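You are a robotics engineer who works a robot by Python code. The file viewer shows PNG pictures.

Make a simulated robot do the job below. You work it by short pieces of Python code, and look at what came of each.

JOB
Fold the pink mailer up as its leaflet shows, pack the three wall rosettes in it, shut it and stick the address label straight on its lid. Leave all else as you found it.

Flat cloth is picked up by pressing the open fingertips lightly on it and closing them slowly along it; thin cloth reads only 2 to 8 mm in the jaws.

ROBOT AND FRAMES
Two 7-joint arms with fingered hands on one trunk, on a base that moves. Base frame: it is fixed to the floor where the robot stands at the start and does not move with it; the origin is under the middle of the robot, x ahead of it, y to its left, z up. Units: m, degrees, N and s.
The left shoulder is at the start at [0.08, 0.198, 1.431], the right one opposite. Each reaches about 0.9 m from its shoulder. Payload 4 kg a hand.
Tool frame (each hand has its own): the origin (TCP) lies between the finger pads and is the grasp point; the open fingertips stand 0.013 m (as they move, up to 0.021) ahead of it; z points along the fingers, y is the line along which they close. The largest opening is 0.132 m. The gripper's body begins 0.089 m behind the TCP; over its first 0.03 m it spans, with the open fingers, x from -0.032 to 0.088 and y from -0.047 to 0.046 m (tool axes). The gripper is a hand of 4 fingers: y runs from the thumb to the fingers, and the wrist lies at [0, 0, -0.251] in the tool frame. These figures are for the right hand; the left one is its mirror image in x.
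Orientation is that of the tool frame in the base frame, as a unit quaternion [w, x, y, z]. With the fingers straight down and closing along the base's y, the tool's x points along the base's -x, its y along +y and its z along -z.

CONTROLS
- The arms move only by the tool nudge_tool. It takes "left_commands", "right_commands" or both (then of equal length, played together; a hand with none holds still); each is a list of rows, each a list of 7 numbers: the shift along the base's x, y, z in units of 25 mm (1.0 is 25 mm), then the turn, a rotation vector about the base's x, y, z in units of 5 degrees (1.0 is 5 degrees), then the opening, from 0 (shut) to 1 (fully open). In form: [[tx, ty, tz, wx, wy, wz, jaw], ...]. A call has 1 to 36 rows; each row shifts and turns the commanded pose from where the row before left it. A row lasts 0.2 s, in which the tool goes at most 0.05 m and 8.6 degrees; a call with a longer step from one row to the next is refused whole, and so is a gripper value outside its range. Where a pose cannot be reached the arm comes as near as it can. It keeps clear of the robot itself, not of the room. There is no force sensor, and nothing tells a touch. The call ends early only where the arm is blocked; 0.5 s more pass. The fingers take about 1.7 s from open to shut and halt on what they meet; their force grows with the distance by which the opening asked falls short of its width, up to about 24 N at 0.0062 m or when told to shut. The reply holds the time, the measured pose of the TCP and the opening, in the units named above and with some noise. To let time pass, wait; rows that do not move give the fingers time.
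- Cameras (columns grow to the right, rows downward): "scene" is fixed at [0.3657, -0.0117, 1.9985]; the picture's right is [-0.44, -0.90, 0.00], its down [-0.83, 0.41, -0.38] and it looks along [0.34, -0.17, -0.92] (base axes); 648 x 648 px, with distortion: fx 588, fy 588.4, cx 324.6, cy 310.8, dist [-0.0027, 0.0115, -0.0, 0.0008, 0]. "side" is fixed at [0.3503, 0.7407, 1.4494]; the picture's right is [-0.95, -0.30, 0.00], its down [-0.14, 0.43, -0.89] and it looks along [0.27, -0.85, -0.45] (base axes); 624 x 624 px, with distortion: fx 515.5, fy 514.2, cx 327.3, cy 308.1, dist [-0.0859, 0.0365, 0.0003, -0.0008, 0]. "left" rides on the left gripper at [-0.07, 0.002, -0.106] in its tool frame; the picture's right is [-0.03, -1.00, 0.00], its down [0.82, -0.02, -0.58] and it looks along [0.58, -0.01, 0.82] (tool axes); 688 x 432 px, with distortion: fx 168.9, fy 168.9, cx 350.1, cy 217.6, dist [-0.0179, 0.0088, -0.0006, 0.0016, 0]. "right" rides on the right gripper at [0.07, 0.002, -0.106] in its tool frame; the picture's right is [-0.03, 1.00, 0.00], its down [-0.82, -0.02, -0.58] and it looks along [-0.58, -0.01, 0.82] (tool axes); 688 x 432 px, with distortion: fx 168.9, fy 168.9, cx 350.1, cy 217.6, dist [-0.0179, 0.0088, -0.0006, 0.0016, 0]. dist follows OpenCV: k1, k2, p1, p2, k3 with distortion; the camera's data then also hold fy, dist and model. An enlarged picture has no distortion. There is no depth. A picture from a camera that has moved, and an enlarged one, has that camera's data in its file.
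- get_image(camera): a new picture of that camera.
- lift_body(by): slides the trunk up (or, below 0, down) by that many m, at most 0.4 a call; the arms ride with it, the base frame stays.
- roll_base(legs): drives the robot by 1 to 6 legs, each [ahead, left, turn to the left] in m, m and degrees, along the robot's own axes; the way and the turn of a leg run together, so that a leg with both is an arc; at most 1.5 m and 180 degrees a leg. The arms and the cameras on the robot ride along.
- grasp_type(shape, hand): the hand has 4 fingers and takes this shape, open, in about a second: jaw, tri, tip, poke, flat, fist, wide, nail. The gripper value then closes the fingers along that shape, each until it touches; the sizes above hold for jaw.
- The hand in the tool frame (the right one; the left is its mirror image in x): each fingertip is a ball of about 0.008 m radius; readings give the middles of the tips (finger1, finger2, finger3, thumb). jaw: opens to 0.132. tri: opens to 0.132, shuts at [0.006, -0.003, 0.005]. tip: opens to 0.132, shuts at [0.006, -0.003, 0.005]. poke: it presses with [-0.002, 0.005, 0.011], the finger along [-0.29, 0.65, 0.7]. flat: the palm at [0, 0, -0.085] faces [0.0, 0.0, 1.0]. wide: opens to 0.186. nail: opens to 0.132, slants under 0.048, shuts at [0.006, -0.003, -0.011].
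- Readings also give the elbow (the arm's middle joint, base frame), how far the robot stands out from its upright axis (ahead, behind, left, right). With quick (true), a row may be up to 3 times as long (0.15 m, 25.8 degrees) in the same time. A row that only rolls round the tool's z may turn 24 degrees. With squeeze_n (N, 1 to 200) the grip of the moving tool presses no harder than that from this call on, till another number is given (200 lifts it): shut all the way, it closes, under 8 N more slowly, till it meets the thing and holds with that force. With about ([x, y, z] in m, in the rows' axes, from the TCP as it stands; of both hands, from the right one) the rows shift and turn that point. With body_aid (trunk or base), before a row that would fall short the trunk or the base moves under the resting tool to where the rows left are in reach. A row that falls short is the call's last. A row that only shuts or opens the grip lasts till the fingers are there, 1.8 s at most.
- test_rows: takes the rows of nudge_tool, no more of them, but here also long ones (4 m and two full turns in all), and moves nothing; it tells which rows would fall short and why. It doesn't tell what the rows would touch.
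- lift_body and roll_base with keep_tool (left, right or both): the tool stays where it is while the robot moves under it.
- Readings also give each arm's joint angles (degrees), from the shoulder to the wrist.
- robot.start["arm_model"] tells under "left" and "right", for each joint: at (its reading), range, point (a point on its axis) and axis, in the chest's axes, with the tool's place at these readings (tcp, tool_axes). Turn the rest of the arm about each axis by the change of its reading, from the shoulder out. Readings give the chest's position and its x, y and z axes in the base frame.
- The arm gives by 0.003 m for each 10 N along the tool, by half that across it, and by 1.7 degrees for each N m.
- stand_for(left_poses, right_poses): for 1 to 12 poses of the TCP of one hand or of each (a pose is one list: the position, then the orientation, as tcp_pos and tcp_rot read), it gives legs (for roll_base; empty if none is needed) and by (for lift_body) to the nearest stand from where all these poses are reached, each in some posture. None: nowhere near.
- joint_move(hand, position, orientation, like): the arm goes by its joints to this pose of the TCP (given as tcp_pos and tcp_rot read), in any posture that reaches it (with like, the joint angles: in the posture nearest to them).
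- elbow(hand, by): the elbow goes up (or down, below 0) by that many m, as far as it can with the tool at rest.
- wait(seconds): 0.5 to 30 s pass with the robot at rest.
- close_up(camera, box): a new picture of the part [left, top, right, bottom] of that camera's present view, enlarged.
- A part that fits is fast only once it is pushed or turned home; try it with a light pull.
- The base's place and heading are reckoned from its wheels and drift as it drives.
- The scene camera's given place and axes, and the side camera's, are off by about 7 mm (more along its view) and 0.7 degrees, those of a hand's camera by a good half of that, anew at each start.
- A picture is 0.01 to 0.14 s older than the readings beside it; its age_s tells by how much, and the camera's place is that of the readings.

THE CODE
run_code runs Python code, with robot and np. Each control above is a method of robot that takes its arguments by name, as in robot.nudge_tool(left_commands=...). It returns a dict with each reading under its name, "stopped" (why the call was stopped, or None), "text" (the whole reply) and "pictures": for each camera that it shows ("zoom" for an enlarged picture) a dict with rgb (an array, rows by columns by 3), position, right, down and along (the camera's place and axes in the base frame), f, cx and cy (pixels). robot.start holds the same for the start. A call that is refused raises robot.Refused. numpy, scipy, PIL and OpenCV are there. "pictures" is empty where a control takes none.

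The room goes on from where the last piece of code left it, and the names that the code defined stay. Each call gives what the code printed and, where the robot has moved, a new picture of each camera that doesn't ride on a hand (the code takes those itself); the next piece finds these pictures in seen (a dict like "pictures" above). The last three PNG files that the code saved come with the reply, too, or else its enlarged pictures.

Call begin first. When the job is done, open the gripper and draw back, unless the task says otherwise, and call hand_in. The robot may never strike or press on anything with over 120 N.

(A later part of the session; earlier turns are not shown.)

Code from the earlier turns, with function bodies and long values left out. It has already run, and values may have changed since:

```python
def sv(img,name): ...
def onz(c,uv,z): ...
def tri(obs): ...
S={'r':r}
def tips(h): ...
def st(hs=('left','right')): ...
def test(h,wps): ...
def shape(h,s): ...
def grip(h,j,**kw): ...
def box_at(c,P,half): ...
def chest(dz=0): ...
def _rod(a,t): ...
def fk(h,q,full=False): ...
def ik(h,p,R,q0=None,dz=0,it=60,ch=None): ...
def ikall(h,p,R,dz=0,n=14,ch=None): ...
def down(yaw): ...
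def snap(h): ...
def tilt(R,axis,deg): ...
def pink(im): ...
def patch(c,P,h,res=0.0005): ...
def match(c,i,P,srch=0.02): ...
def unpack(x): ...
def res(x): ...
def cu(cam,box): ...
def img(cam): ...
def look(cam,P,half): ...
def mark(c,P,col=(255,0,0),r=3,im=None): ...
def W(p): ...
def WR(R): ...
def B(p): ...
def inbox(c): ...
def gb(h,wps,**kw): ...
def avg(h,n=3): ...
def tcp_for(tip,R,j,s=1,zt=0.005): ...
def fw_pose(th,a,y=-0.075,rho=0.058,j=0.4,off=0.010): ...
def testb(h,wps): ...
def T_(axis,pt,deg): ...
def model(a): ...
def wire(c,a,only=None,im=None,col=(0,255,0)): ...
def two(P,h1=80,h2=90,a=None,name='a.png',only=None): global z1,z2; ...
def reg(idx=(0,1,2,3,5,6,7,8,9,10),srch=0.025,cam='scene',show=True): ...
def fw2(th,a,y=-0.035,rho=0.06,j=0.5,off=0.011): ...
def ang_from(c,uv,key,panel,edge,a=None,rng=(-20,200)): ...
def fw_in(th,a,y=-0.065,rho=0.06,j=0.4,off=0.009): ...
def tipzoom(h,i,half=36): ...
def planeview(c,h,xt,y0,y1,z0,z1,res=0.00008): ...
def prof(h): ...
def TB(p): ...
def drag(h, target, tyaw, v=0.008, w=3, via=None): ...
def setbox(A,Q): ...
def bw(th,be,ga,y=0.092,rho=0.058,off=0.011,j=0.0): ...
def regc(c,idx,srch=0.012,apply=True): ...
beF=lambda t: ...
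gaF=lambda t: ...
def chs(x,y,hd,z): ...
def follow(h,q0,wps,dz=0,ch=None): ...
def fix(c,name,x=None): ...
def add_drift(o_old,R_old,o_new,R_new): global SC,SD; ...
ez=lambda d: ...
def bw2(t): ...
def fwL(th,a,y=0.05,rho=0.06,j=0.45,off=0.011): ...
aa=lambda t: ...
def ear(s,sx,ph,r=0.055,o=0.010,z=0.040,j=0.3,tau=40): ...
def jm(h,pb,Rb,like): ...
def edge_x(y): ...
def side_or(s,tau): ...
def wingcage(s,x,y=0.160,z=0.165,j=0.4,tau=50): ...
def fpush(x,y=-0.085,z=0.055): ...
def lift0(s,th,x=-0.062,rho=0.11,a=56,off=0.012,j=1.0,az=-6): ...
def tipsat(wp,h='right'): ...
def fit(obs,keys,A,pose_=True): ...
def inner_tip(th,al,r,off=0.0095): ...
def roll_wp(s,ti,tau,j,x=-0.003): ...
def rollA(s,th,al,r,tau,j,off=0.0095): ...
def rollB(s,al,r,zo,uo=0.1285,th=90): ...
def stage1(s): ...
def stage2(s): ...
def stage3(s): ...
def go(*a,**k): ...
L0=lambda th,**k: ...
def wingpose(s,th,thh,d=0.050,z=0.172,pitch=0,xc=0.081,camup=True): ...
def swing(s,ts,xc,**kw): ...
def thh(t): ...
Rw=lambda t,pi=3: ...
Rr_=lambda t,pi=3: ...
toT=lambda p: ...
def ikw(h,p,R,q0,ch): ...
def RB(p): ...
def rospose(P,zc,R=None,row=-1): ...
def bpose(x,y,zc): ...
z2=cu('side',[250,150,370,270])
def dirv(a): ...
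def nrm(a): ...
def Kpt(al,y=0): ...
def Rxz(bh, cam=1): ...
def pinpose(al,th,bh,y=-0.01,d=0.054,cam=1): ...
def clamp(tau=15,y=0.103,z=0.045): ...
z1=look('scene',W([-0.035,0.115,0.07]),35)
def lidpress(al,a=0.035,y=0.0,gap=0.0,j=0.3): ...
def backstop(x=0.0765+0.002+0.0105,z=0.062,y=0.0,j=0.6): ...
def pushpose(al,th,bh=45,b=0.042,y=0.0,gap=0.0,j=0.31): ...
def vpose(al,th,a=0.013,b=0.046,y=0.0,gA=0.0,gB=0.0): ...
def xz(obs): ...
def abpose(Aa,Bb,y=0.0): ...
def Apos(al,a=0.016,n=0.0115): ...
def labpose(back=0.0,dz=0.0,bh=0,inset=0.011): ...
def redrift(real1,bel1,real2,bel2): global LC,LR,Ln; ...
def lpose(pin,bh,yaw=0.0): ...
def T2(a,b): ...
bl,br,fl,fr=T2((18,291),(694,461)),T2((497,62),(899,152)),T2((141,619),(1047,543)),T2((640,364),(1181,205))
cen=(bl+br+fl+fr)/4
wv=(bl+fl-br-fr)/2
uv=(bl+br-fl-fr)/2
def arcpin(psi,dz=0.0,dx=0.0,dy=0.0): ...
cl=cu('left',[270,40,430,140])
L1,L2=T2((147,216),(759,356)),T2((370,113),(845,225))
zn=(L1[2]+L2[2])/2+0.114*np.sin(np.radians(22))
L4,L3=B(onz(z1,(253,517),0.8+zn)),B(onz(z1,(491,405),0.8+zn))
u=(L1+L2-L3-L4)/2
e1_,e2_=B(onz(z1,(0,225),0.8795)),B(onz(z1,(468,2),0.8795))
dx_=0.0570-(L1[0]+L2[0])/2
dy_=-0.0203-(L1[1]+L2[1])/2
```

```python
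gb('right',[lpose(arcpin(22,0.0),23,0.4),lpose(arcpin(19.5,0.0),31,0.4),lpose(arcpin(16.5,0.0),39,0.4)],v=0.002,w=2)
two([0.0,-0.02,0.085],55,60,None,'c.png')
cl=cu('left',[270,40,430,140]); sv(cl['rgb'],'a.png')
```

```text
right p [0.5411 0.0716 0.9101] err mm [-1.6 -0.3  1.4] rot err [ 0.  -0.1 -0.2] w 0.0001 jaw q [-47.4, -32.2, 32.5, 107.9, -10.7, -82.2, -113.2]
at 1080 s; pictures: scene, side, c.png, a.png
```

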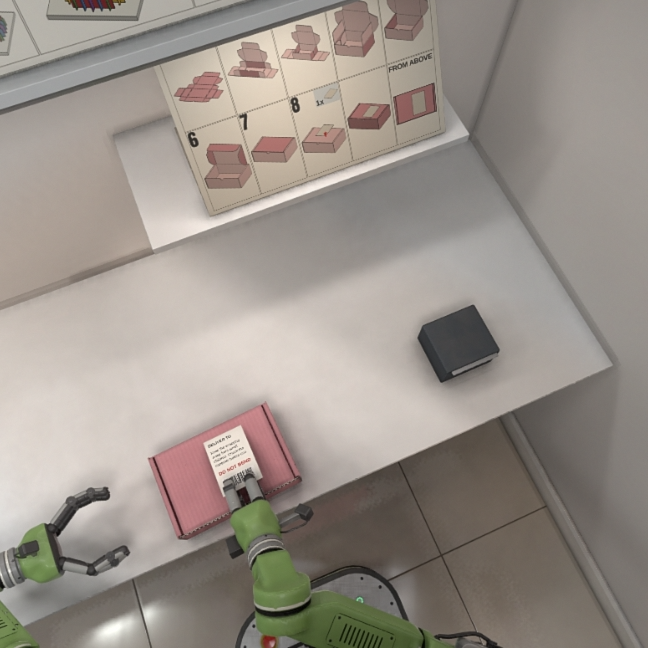

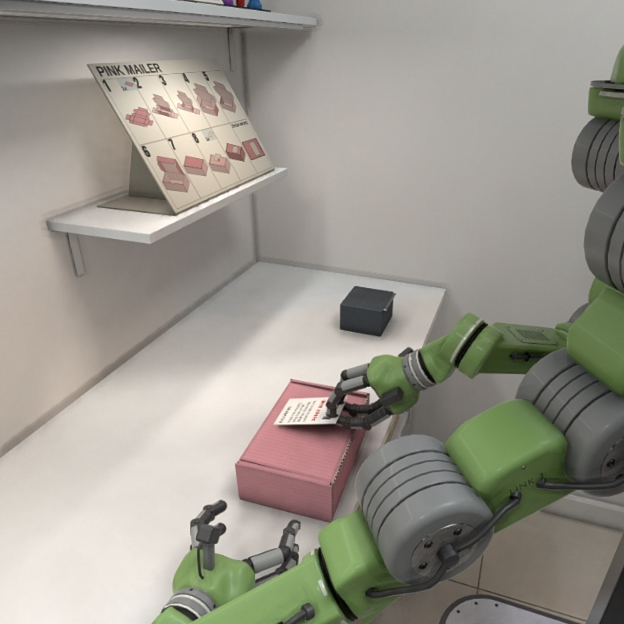

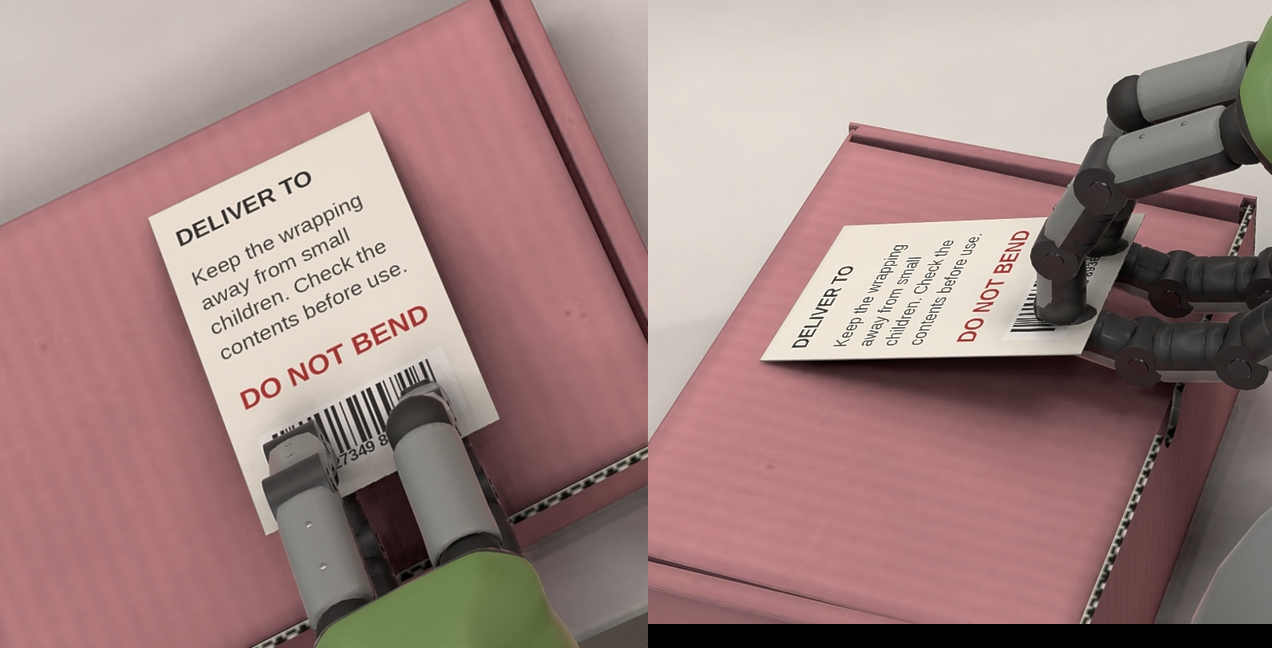

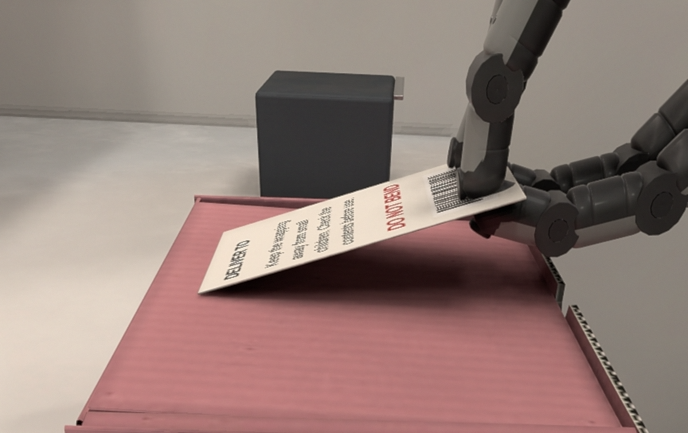

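```python
gb('right',[lpose(arcpin(13.2,0.0,dx=0.0005),39,0.4)],v=0.002,w=2)
cl=cu('left',[270,40,430,140]); sv(cl['rgb'],'a.png')
def press(x,y,z,j=0.25,R=None,row=-0.018):
    R=down(180) if R is None else R
    return (np.array([x,y,z])-R.apply([row,0,0.005]),R,j)
wps=[([0.03,0.25,0.15],side_or(1,40),0.25),([0.07,0.18,0.14],side_or(1,8),0.25),press(0.046,0.03,0.125),press(0.046,-0.0205,0.10)]
print(testb('left',wps)); gb('left',wps,v=0.018,w=6)
two([0.0,-0.02,0.085],55,60,None,'c.png')
c=cu('left',[240,110,460,250]); sv(np.vstack([cl['rgb'],c['rgb']]),'a.png'); print(B(tips('left')))
```

```text
right p [0.5419 0.0707 0.9046] err mm [ 0.2 -1.2  1.6] rot err [-0.  -0.5 -0.1] w 0.0001 jaw q [-47.5, -32.3, 31.9, 107.4, -11.5, -80.8, -112.9]
every row is in reach
left p [0.6535 0.0696 0.9027] err mm [-0.3  0.4 -2.3] rot err [-0.3  0.1  0.3] w 0.0321 jaw q [-21.2, 12.3, 53.9, 37.8, 47.9, -130.9, -16.2]
[[ 0.0466 -0.0439  0.098 ]
 [ 0.0823 -0.0449  0.097 ]
 [ 0.0813  0.0045  0.0978]
 [ 0.0456  0.0035  0.0987]]
at 1089 s; pictures: scene, side, c.png, a.png
```

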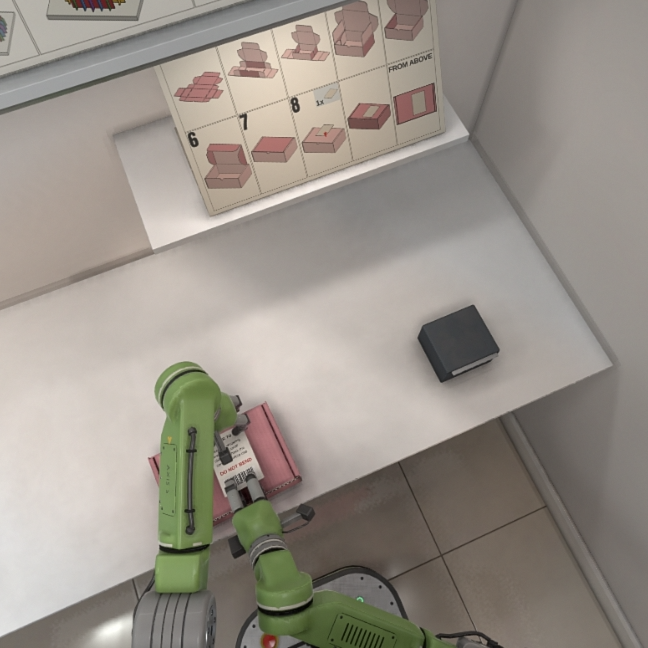

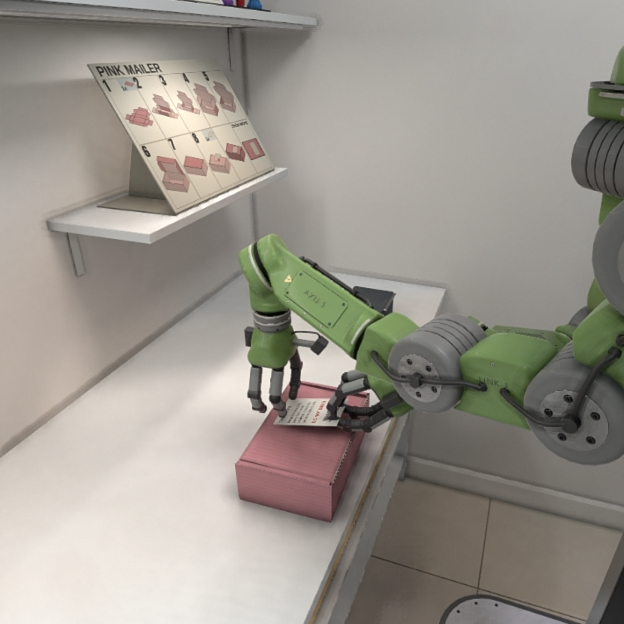

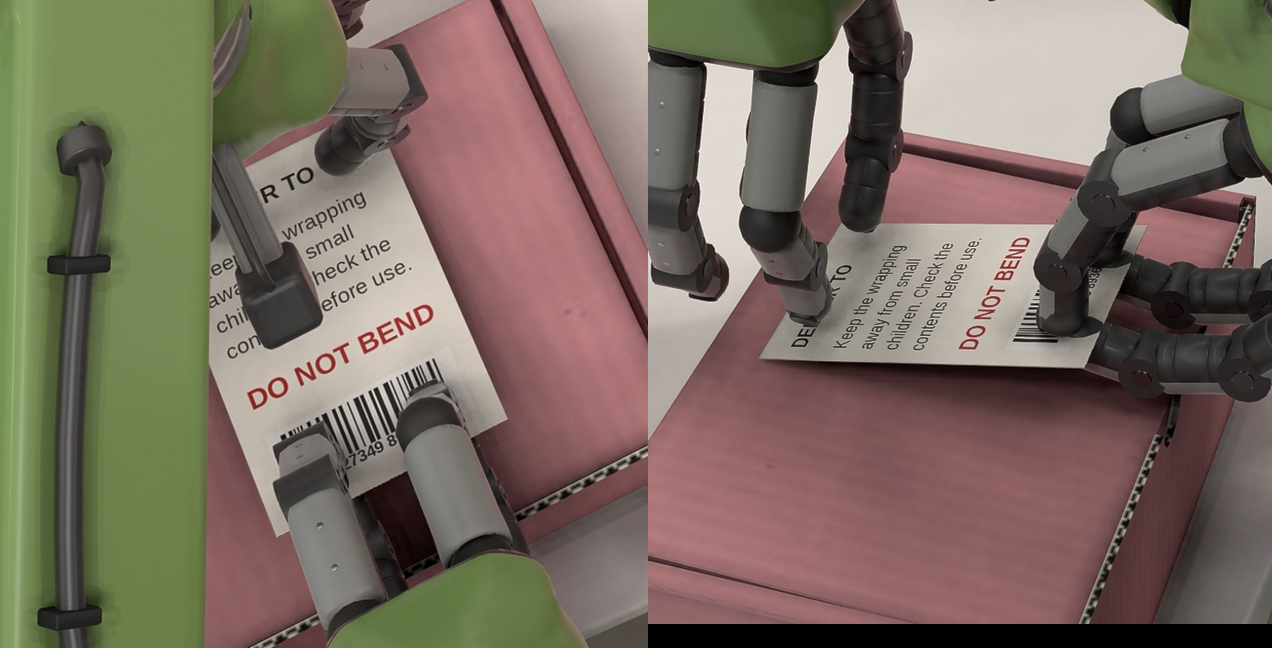

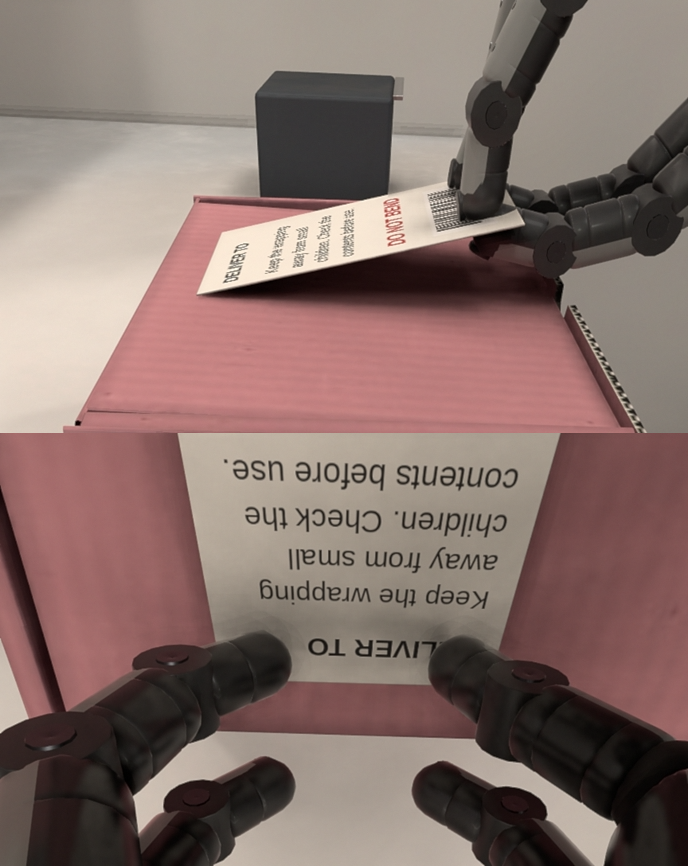

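```python
import inspect
st()
```

```text
left p [0.6535 0.0696 0.9027] err mm [-0.3  0.4 -2.3] rot err [-0.3  0.1  0.3] w 0.0321 jaw q [-21.2, 12.3, 53.9, 37.8, 47.9, -130.9, -16.2]
right p [0.5414 0.0697 0.9039] err mm [-0.3 -2.2  0.9] rot err [-0.  -0.5 -0.1] w 0.0001 jaw q [-47.4, -29.9, 27.7, 110.3, -10.8, -81.9, -113.2]
at 1089 s; pictures: none, as the robot has not moved
```

```python
gb('left',[press(0.047,-0.0205,0.094)],v=0.02)
print(B(tips('left')))
gb('left',[press(0.047,-0.0205,0.0905)],v=0.01)
st(); print(B(tips('left')))
two([0.0,-0.02,0.085],55,60,None,'c.png')
```

```text
left p [0.6533 0.0694 0.8975] err mm [-1.5  0.2 -1.5] rot err [-0.3  0.2  0.3] w 0.0321 jaw q [-21.2, 12.9, 52.7, 37.8, 47.1, -129.8, -16.9]
[[ 0.0464 -0.0441  0.0928]
 [ 0.0821 -0.0451  0.0918]
 [ 0.081   0.0043  0.0926]
 [ 0.0454  0.0033  0.0935]]
left p [0.6552 0.0691 0.8974] err mm [ 0.4 -0.1  1.9] rot err [-0.5  0.1  0.3] w 0.0324 jaw q [-21.1, 13.0, 52.4, 37.8, 46.9, -129.5, -17.1]
left p [0.6552 0.0691 0.8974] err mm [ 0.4 -0.1  1.9] rot err [-0.5  0.1  0.3] w 0.0324 jaw q [-21.1, 13.0, 52.4, 37.8, 46.9, -129.5, -17.1]
right p [0.5412 0.0697 0.9038] err mm [-0.5 -2.2  0.8] rot err [-0.  -0.5 -0.1] w 0.0001 jaw q [-47.4, -29.9, 27.7, 110.2, -10.9, -81.8, -113.2]
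[[ 0.0483 -0.0443  0.0927]
 [ 0.0841 -0.0453  0.0918]
 [ 0.083   0.0041  0.0925]
 [ 0.0473  0.0031  0.0933]]
at 1090 s; pictures: scene, side, c.png
```

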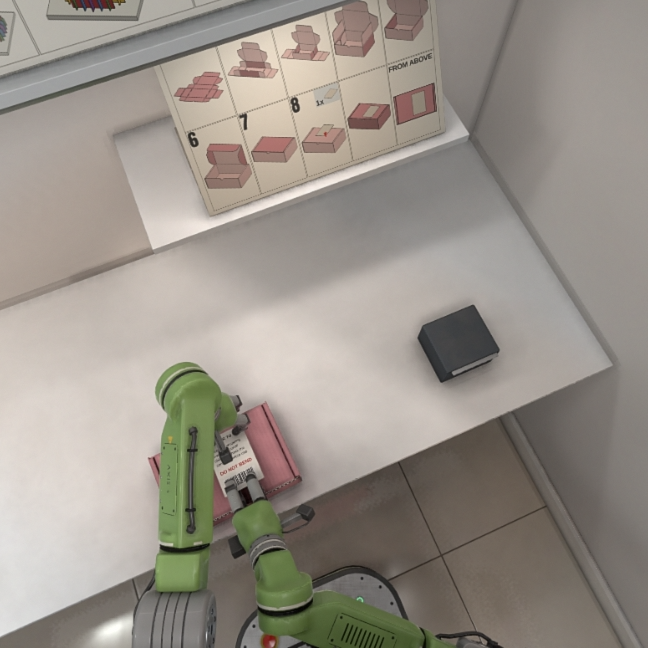

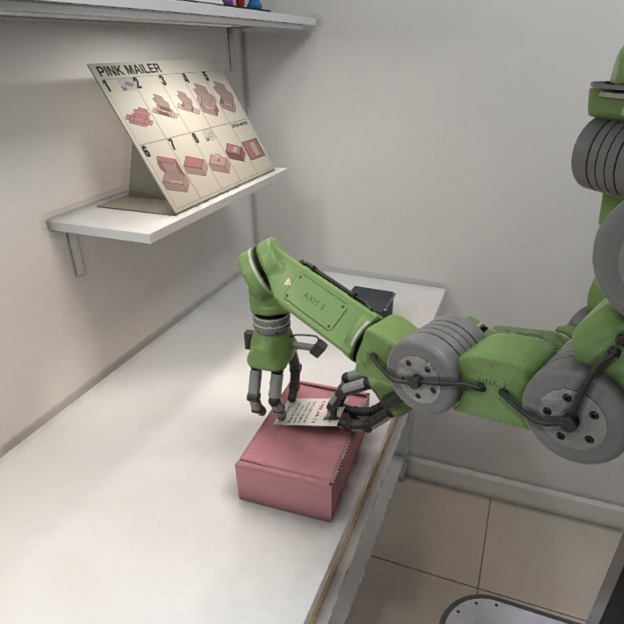

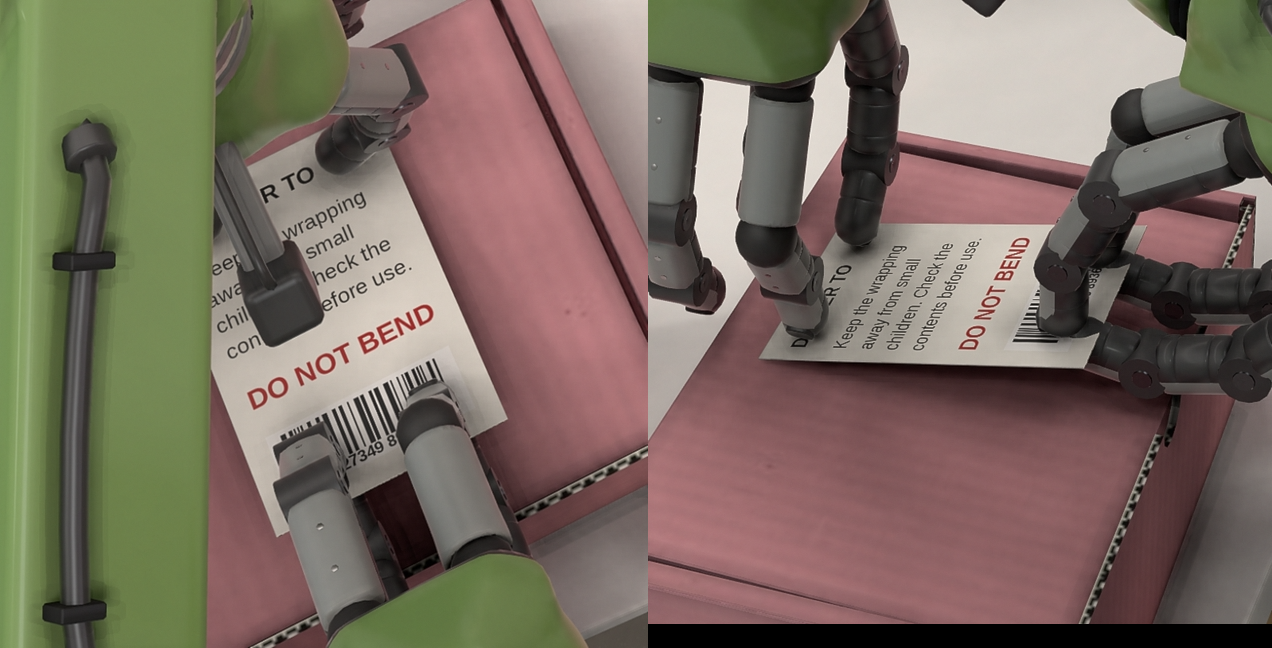

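```python
p0,R0,_=lpose(arcpin(13.2,0,dx=0.0005),39,0.4)
print(B(tips('right')))
gb('right',[(p0+np.array([0,0,0.002]),R0,0.05)],v=0.02,squeeze_n=200)
grip('right',0.05)
st(); print(B(tips('right')))
two([0.0,-0.02,0.085],55,60,None,'c.png')
```

```text
[[-0.0484 -0.0409  0.0966]
 [-0.0468 -0.0044  0.096 ]
 [-0.0408 -0.0044  0.1061]
 [-0.0412 -0.0414  0.1059]]
right p [0.542  0.0715 0.9044] err mm [ 0.3 -0.4 -0.6] rot err [ 0.  -0.1 -0.3] w 0.0058 jaw q [-47.5, -29.7, 28.1, 110.2, -10.2, -82.9, -113.1]
right p [0.5417 0.0714 0.9048] err mm [ 0.  -0.5 -0.2] rot err [ 0.  -0.1 -0.3] w 0.0051 jaw q [-47.5, -29.7, 28.1, 110.2, -10.2, -82.9, -113.1]
left p [0.6559 0.0696 0.8962] err mm [1.1 0.4 0.7] rot err [-0.  -0.   0.2] w 0.0331 jaw q [-21.2, 13.0, 52.4, 37.8, 46.6, -129.5, -17.1]
right p [0.5417 0.0714 0.9048] err mm [ 0.  -0.5 -0.2] rot err [ 0.  -0.1 -0.3] w 0.0051 jaw q [-47.5, -29.7, 28.1, 110.2, -10.2, -82.9, -113.1]
[[-0.0517 -0.0389  0.0933]
 [-0.0501 -0.0034  0.0929]
 [-0.0368 -0.0037  0.1101]
 [-0.0389 -0.0385  0.1092]]
at 1092 s; pictures: scene, side, c.png
```

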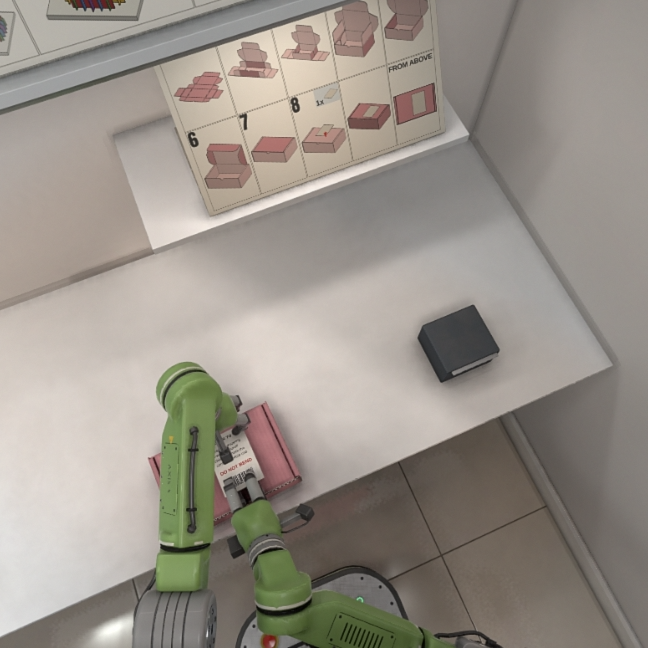

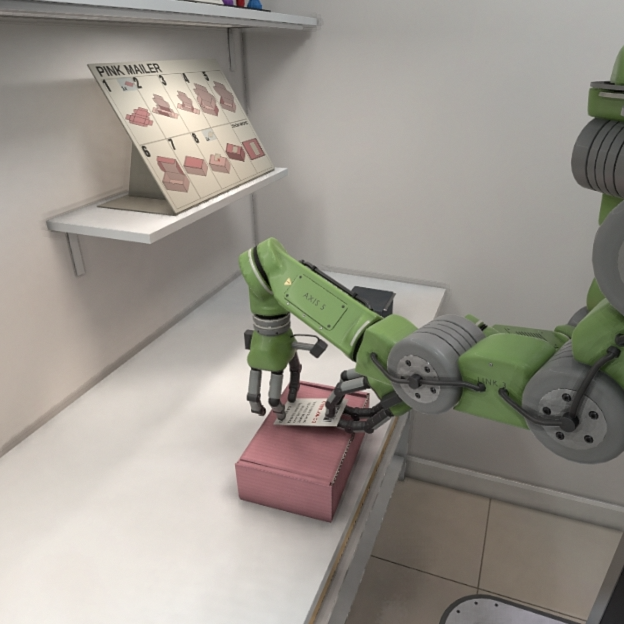

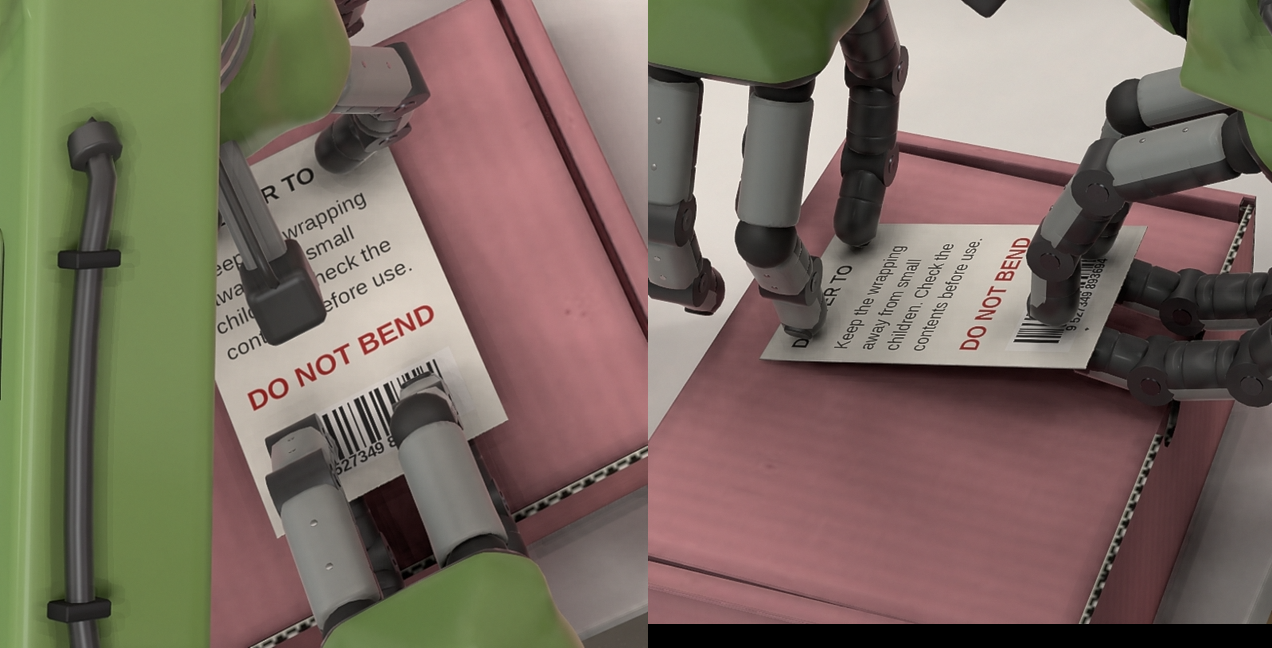

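```python
gb('left',[press(0.047,-0.0205,0.0893)],v=0.01)
gb('right',[(p0+np.array([-0.012,0,0.002]),R0,0.06)],v=0.012)
two([0.0,-0.02,0.085],55,60,None,'a.png')
gb('right',[(p0+np.array([-0.028,0,0.003]),R0,0.06)],v=0.012)
st(); print(B(tips('right')))
two([0.0,-0.02,0.085],55,60,None,'c.png')
```

```text
left p [0.656  0.0696 0.8961] err mm [1.2 0.4 1.8] rot err [-0.  -0.   0.2] w 0.0326 jaw q [-21.3, 13.0, 52.3, 37.8, 46.6, -129.4, -17.1]
right p [0.53   0.0734 0.9073] err mm [0.3 1.2 2.3] rot err [ 0.  -0.1 -0.3] w 0.0065 jaw q [-49.3, -31.3, 28.2, 111.5, -10.9, -83.8, -111.2]
right p [0.5144 0.0708 0.9059] err mm [ 0.7 -1.8 -0.1] rot err [ 0.  -0.1 -0.3] w 0.0088 jaw q [-52.0, -33.5, 28.3, 113.3, -12.0, -85.5, -108.1]
left p [0.6542 0.069  0.8936] err mm [-0.6 -0.2 -0.7] rot err [0.1 0.1 0.2] w 0.0333 jaw q [-21.3, 12.8, 52.1, 37.9, 46.3, -129.1, -17.3]
right p [0.5144 0.0708 0.9059] err mm [ 0.7 -1.8 -0.1] rot err [ 0.  -0.1 -0.3] w 0.0088 jaw q [-52.0, -33.5, 28.3, 113.3, -12.0, -85.5, -108.1]
[[-0.0789 -0.0402  0.0944]
 [-0.0775 -0.0045  0.0935]
 [-0.0641 -0.0049  0.1112]
 [-0.0641 -0.0399  0.1116]]
at 1094 s; pictures: scene, side, a.png, c.png
```

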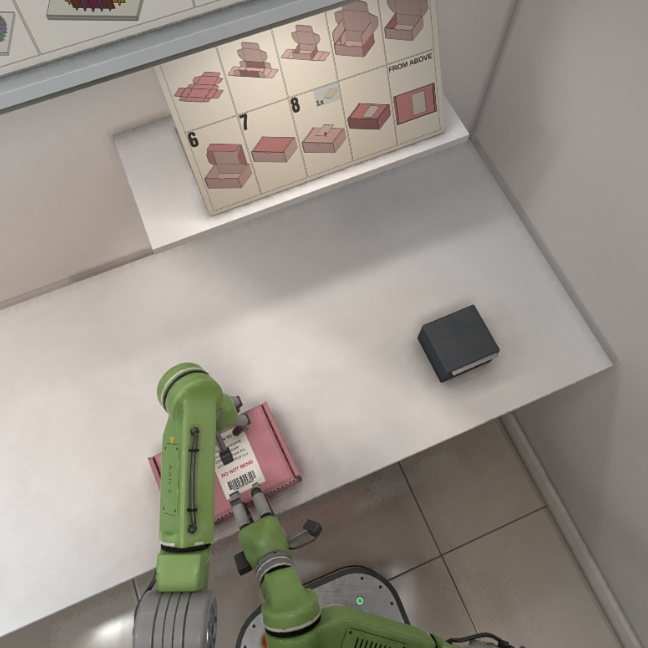

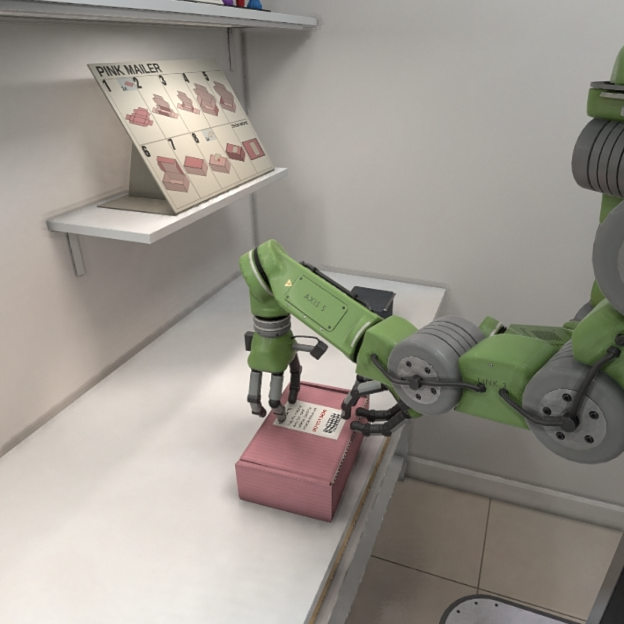

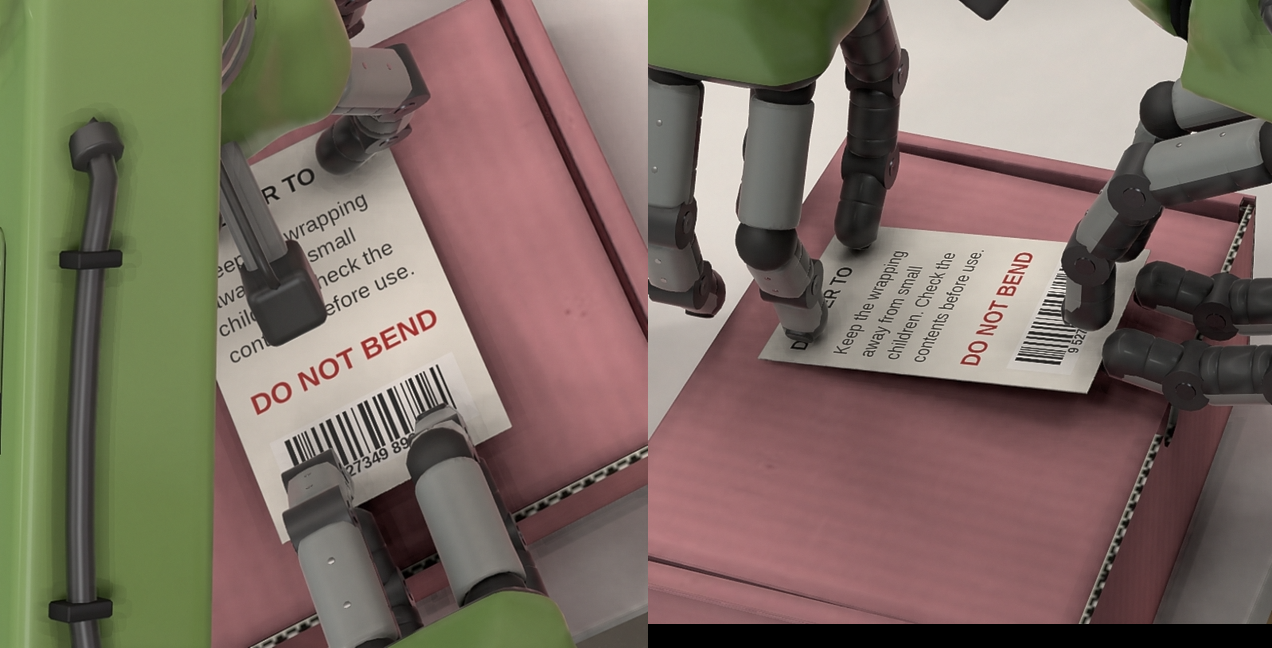

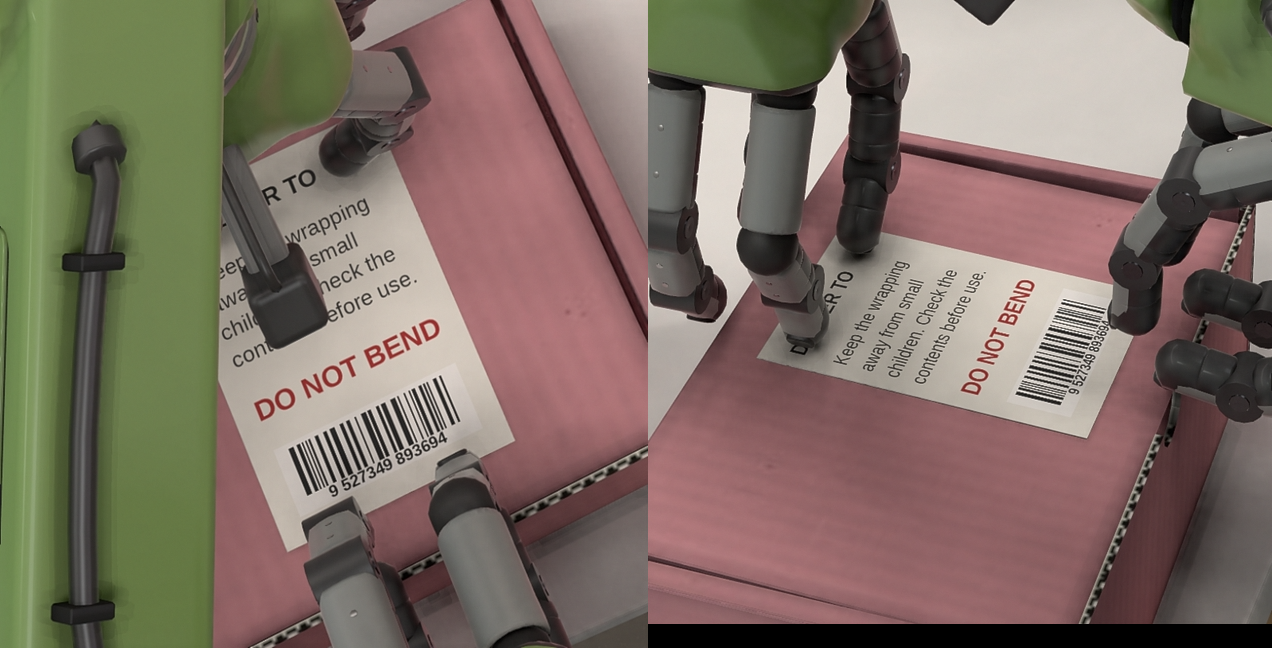

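```python
gb('right',[(p0+np.array([-0.05,0,0.02]),R0,0.1),([-0.12,-0.09,0.20],None,0.3)],v=0.06)
gb('left',[press(0.047,-0.0205,0.12)],v=0.03)
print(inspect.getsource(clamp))
gb('left',[press(0.03,0.14,0.15)],v=0.08)
st()
two([0.0,-0.0,0.08],85,80,None,'c.png')
```

```text
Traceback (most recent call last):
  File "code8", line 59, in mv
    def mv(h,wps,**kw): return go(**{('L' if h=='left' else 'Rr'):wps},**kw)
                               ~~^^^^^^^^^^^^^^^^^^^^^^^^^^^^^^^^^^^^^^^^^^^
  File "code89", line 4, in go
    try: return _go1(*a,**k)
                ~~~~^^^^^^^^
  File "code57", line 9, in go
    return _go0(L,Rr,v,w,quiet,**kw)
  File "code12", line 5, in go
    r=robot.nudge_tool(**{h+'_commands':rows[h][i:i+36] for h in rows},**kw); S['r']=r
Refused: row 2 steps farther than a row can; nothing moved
at 1094 s; pictures: scene, side
```

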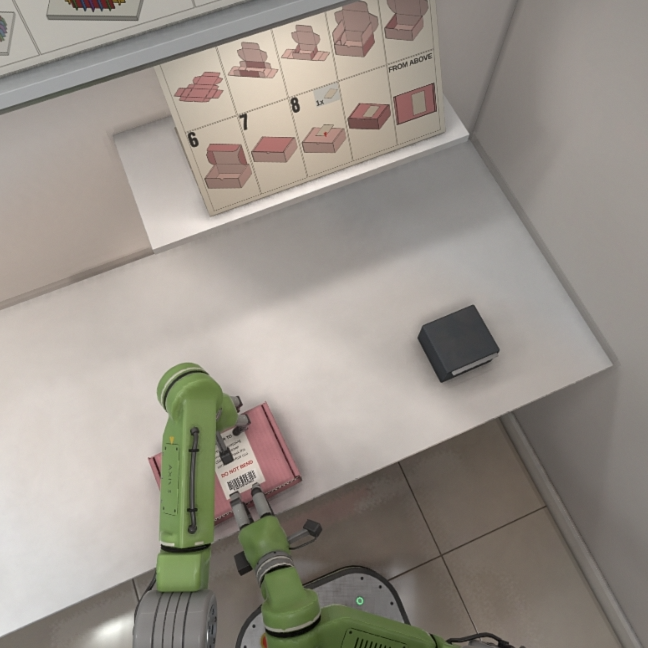

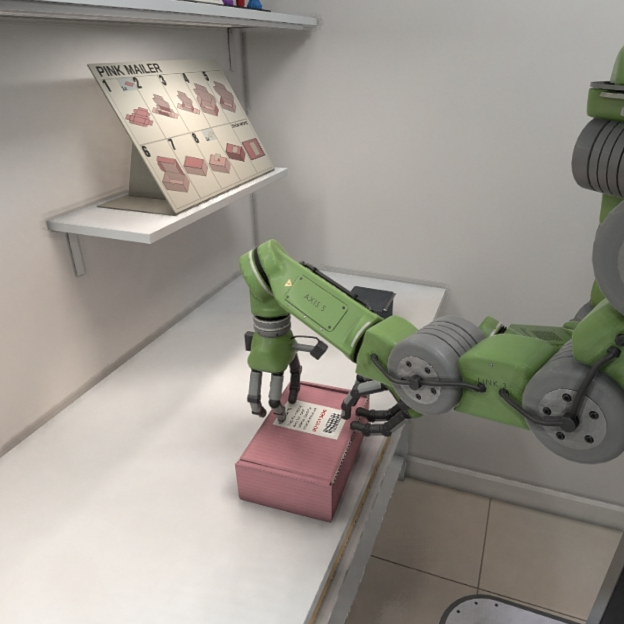

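```python
st()
```

```text
left p [0.6542 0.069  0.8936] err mm [-0.6 -0.2 -0.7] rot err [0.1 0.1 0.2] w 0.0333 jaw q [-21.3, 12.8, 52.1, 37.9, 46.3, -129.1, -17.3]
right p [0.5144 0.0708 0.9059] err mm [ 0.7 -1.8 -0.1] rot err [ 0.  -0.1 -0.3] w 0.0088 jaw q [-52.0, -33.5, 28.3, 113.3, -12.0, -85.5, -108.1]
at 1094 s; pictures: none, as the robot has not moved
```

```python
gb('right',[(p0+np.array([-0.05,0,0.02]),R0,0.1),([-0.12,-0.09,0.20],None,0.3)],v=0.02)
gb('left',[press(0.047,-0.0205,0.12)],v=0.01)
gb('left',[press(0.03,0.16,0.16)],v=0.025)
two([0.0,-0.0,0.08],85,80,None,'c.png')
```

```text
right p [0.4684 0.0043 1.0005] err mm [0.2 0.1 0.5] rot err [ 0.   0.1 -0.2] w 0.0402 jaw q [-46.8, -49.3, 36.0, 134.1, -2.8, -95.6, -115.5]
left p [0.6559 0.0684 0.9255] err mm [ 1.1 -0.8  0.5] rot err [ 0.2 -0.   0.2] w 0.0329 jaw q [-21.3, 12.8, 57.2, 35.9, 49.8, -134.4, -13.8]
left p [0.6422 0.2519 0.9622] err mm [ 0.1  1.8 -2.8] rot err [ 0.2 -0.   0.2] w 0.0329 jaw q [-0.9, -7.3, 76.6, 44.1, 61.3, -149.5, -22.7]
at 1099 s; pictures: scene, side, c.png
```

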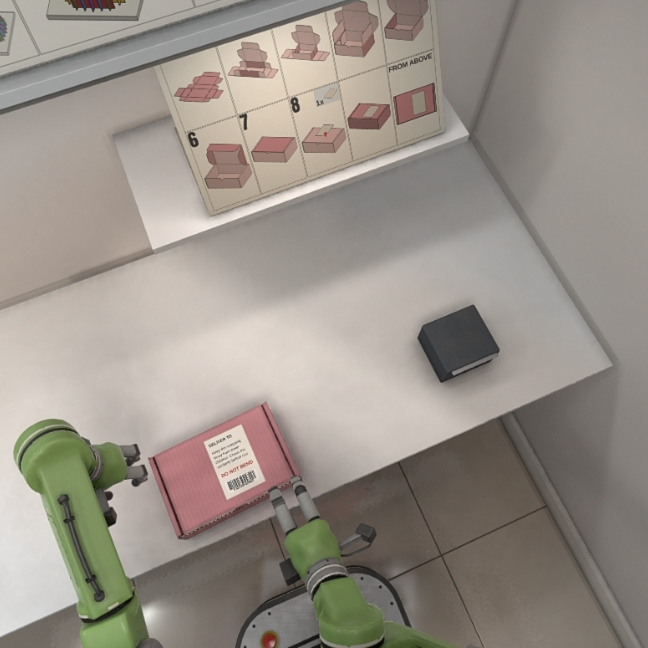

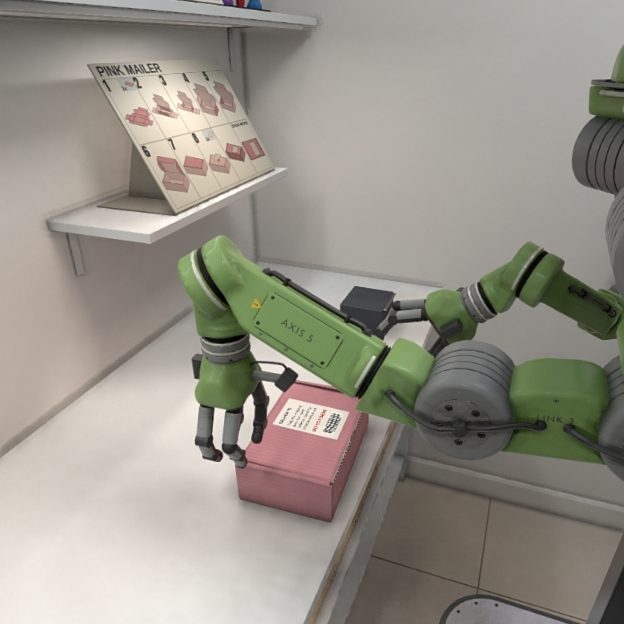

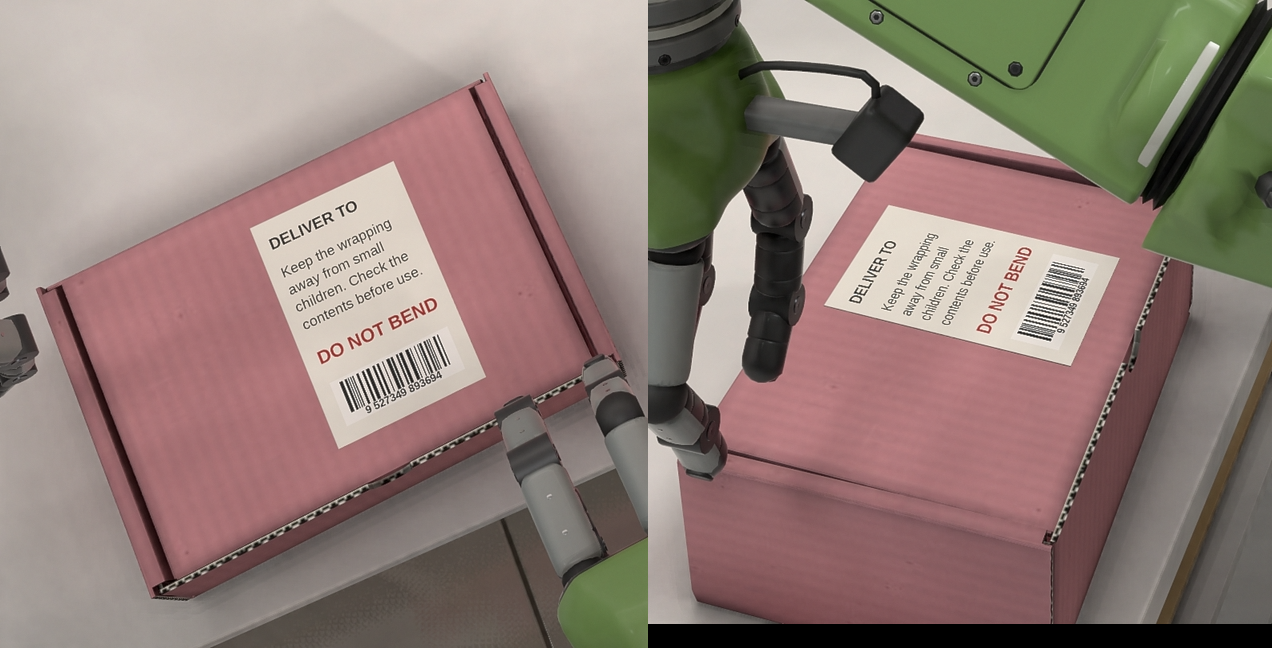

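```python
lab=[(250,228),(394,161),(485,377),(339,449)]
Pl=np.array([B(onz(z1,uv,0.879)) for uv in lab]); print(Pl, Pl.mean(0))
for a,b in [(0,1),(3,2),(0,3),(1,2)]:
    d=Pl[b]-Pl[a]; print(np.linalg.norm(d),np.degrees(np.arctan2(d[1],d[0])))
rim=[(37,289),(488,72),(153,598)]
Pr=np.array([B(onz(z1,uv,0.879)) for uv in rim]); print(Pr)
for a,b in [(0,1),(0,2)]:
    d=Pr[b]-Pr[a]; print(np.linalg.norm(d),np.degrees(np.arctan2(d[1],d[0])))
z=robot.close_up(camera='scene',box=[335,40,455,160])['pictures']['zoom']
sv(z['rgb'],'a.png')
```

```text
[[ 0.0593  0.0159  0.079 ]
 [ 0.0582 -0.0601  0.079 ]
 [-0.0558 -0.0583  0.079 ]
 [-0.0552  0.0166  0.079 ]] [ 0.0016 -0.0215  0.079 ]
0.07597360206741176 -90.7788816963075
0.07498810358218913 -90.40326286515624
0.11451817652374661 179.63177866890155
0.11402375397974458 179.13754307214825
[[ 0.0778  0.1192  0.079 ]
 [ 0.0785 -0.1199  0.079 ]
 [-0.0778  0.1186  0.079 ]]
0.23910021179189736 -89.83400070007669
0.1556091605293349 -179.78342962390886
at 1099 s; pictures: a.png
```

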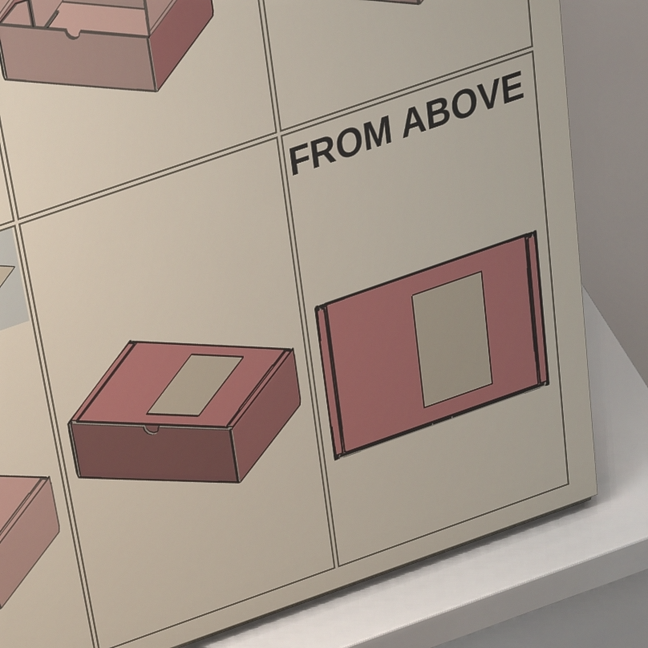

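```python
gb('left',[press(-0.02,-0.0215,0.13,j=0.12),press(-0.02,-0.0215,0.097,j=0.12)],v=0.02)
for zc in [0.090,0.087,0.085,0.083]:
    gb('left',[press(-0.02,-0.0215,zc,j=0.12)],v=0.003); print(zc,B(tips('left'))[:,2])
S['r']=robot.wait(seconds=1.5); st()
two([0.0,-0.0,0.08],75,70,None,'c.png')
```

```text
left p [0.5873 0.0708 0.9021] err mm [-0.5  1.   0.1] rot err [0.3 0.1 0.2] w 0.0179 jaw q [-25.2, -6.4, 69.8, 41.7, 48.9, -133.2, -10.8]
left p [0.5881 0.069  0.8934] err mm [ 0.3 -0.8 -1.6] rot err [0.2 0.1 0.2] w 0.0179 jaw q [-25.2, -6.2, 68.6, 42.0, 48.0, -131.8, -11.6]
0.09 [0.0886 0.088  0.0881 0.0892]
left p [0.5888 0.0698 0.8924] err mm [ 1.  -0.   0.4] rot err [ 0.2 -0.   0.2] w 0.0175 jaw q [-25.1, -6.1, 68.2, 42.1, 47.7, -131.4, -12.0]
0.087 [0.0875 0.087  0.0872 0.0882]
left p [0.5888 0.0694 0.8922] err mm [ 1.  -0.4  2.2] rot err [ 0.1 -0.2  0.2] w 0.0173 jaw q [-25.2, -6.1, 68.0, 42.3, 47.4, -131.0, -12.2]
0.085 [0.0873 0.0867 0.087  0.0879]
left p [0.588  0.0685 0.8929] err mm [ 0.2 -1.3  4.9] rot err [ 0.2 -0.7  0.3] w 0.017 jaw q [-25.3, -6.1, 67.8, 42.5, 47.0, -130.7, -12.3]
0.083 [0.0878 0.0876 0.0879 0.0884]
left p [0.5881 0.0689 0.8931] err mm [ 0.3 -0.9  5.1] rot err [ 0.3 -0.7  0.3] w 0.0165 jaw q [-25.3, -6.2, 67.9, 42.6, 46.9, -130.7, -12.2]
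right p [0.4667 0.0047 1.0016] err mm [-1.5  0.5  1.6] rot err [ 0.2  0.  -0.2] w 0.0406 jaw q [-46.7, -49.4, 36.1, 133.5, -3.2, -94.9, -115.5]
at 1106 s; pictures: scene, side, c.png
```

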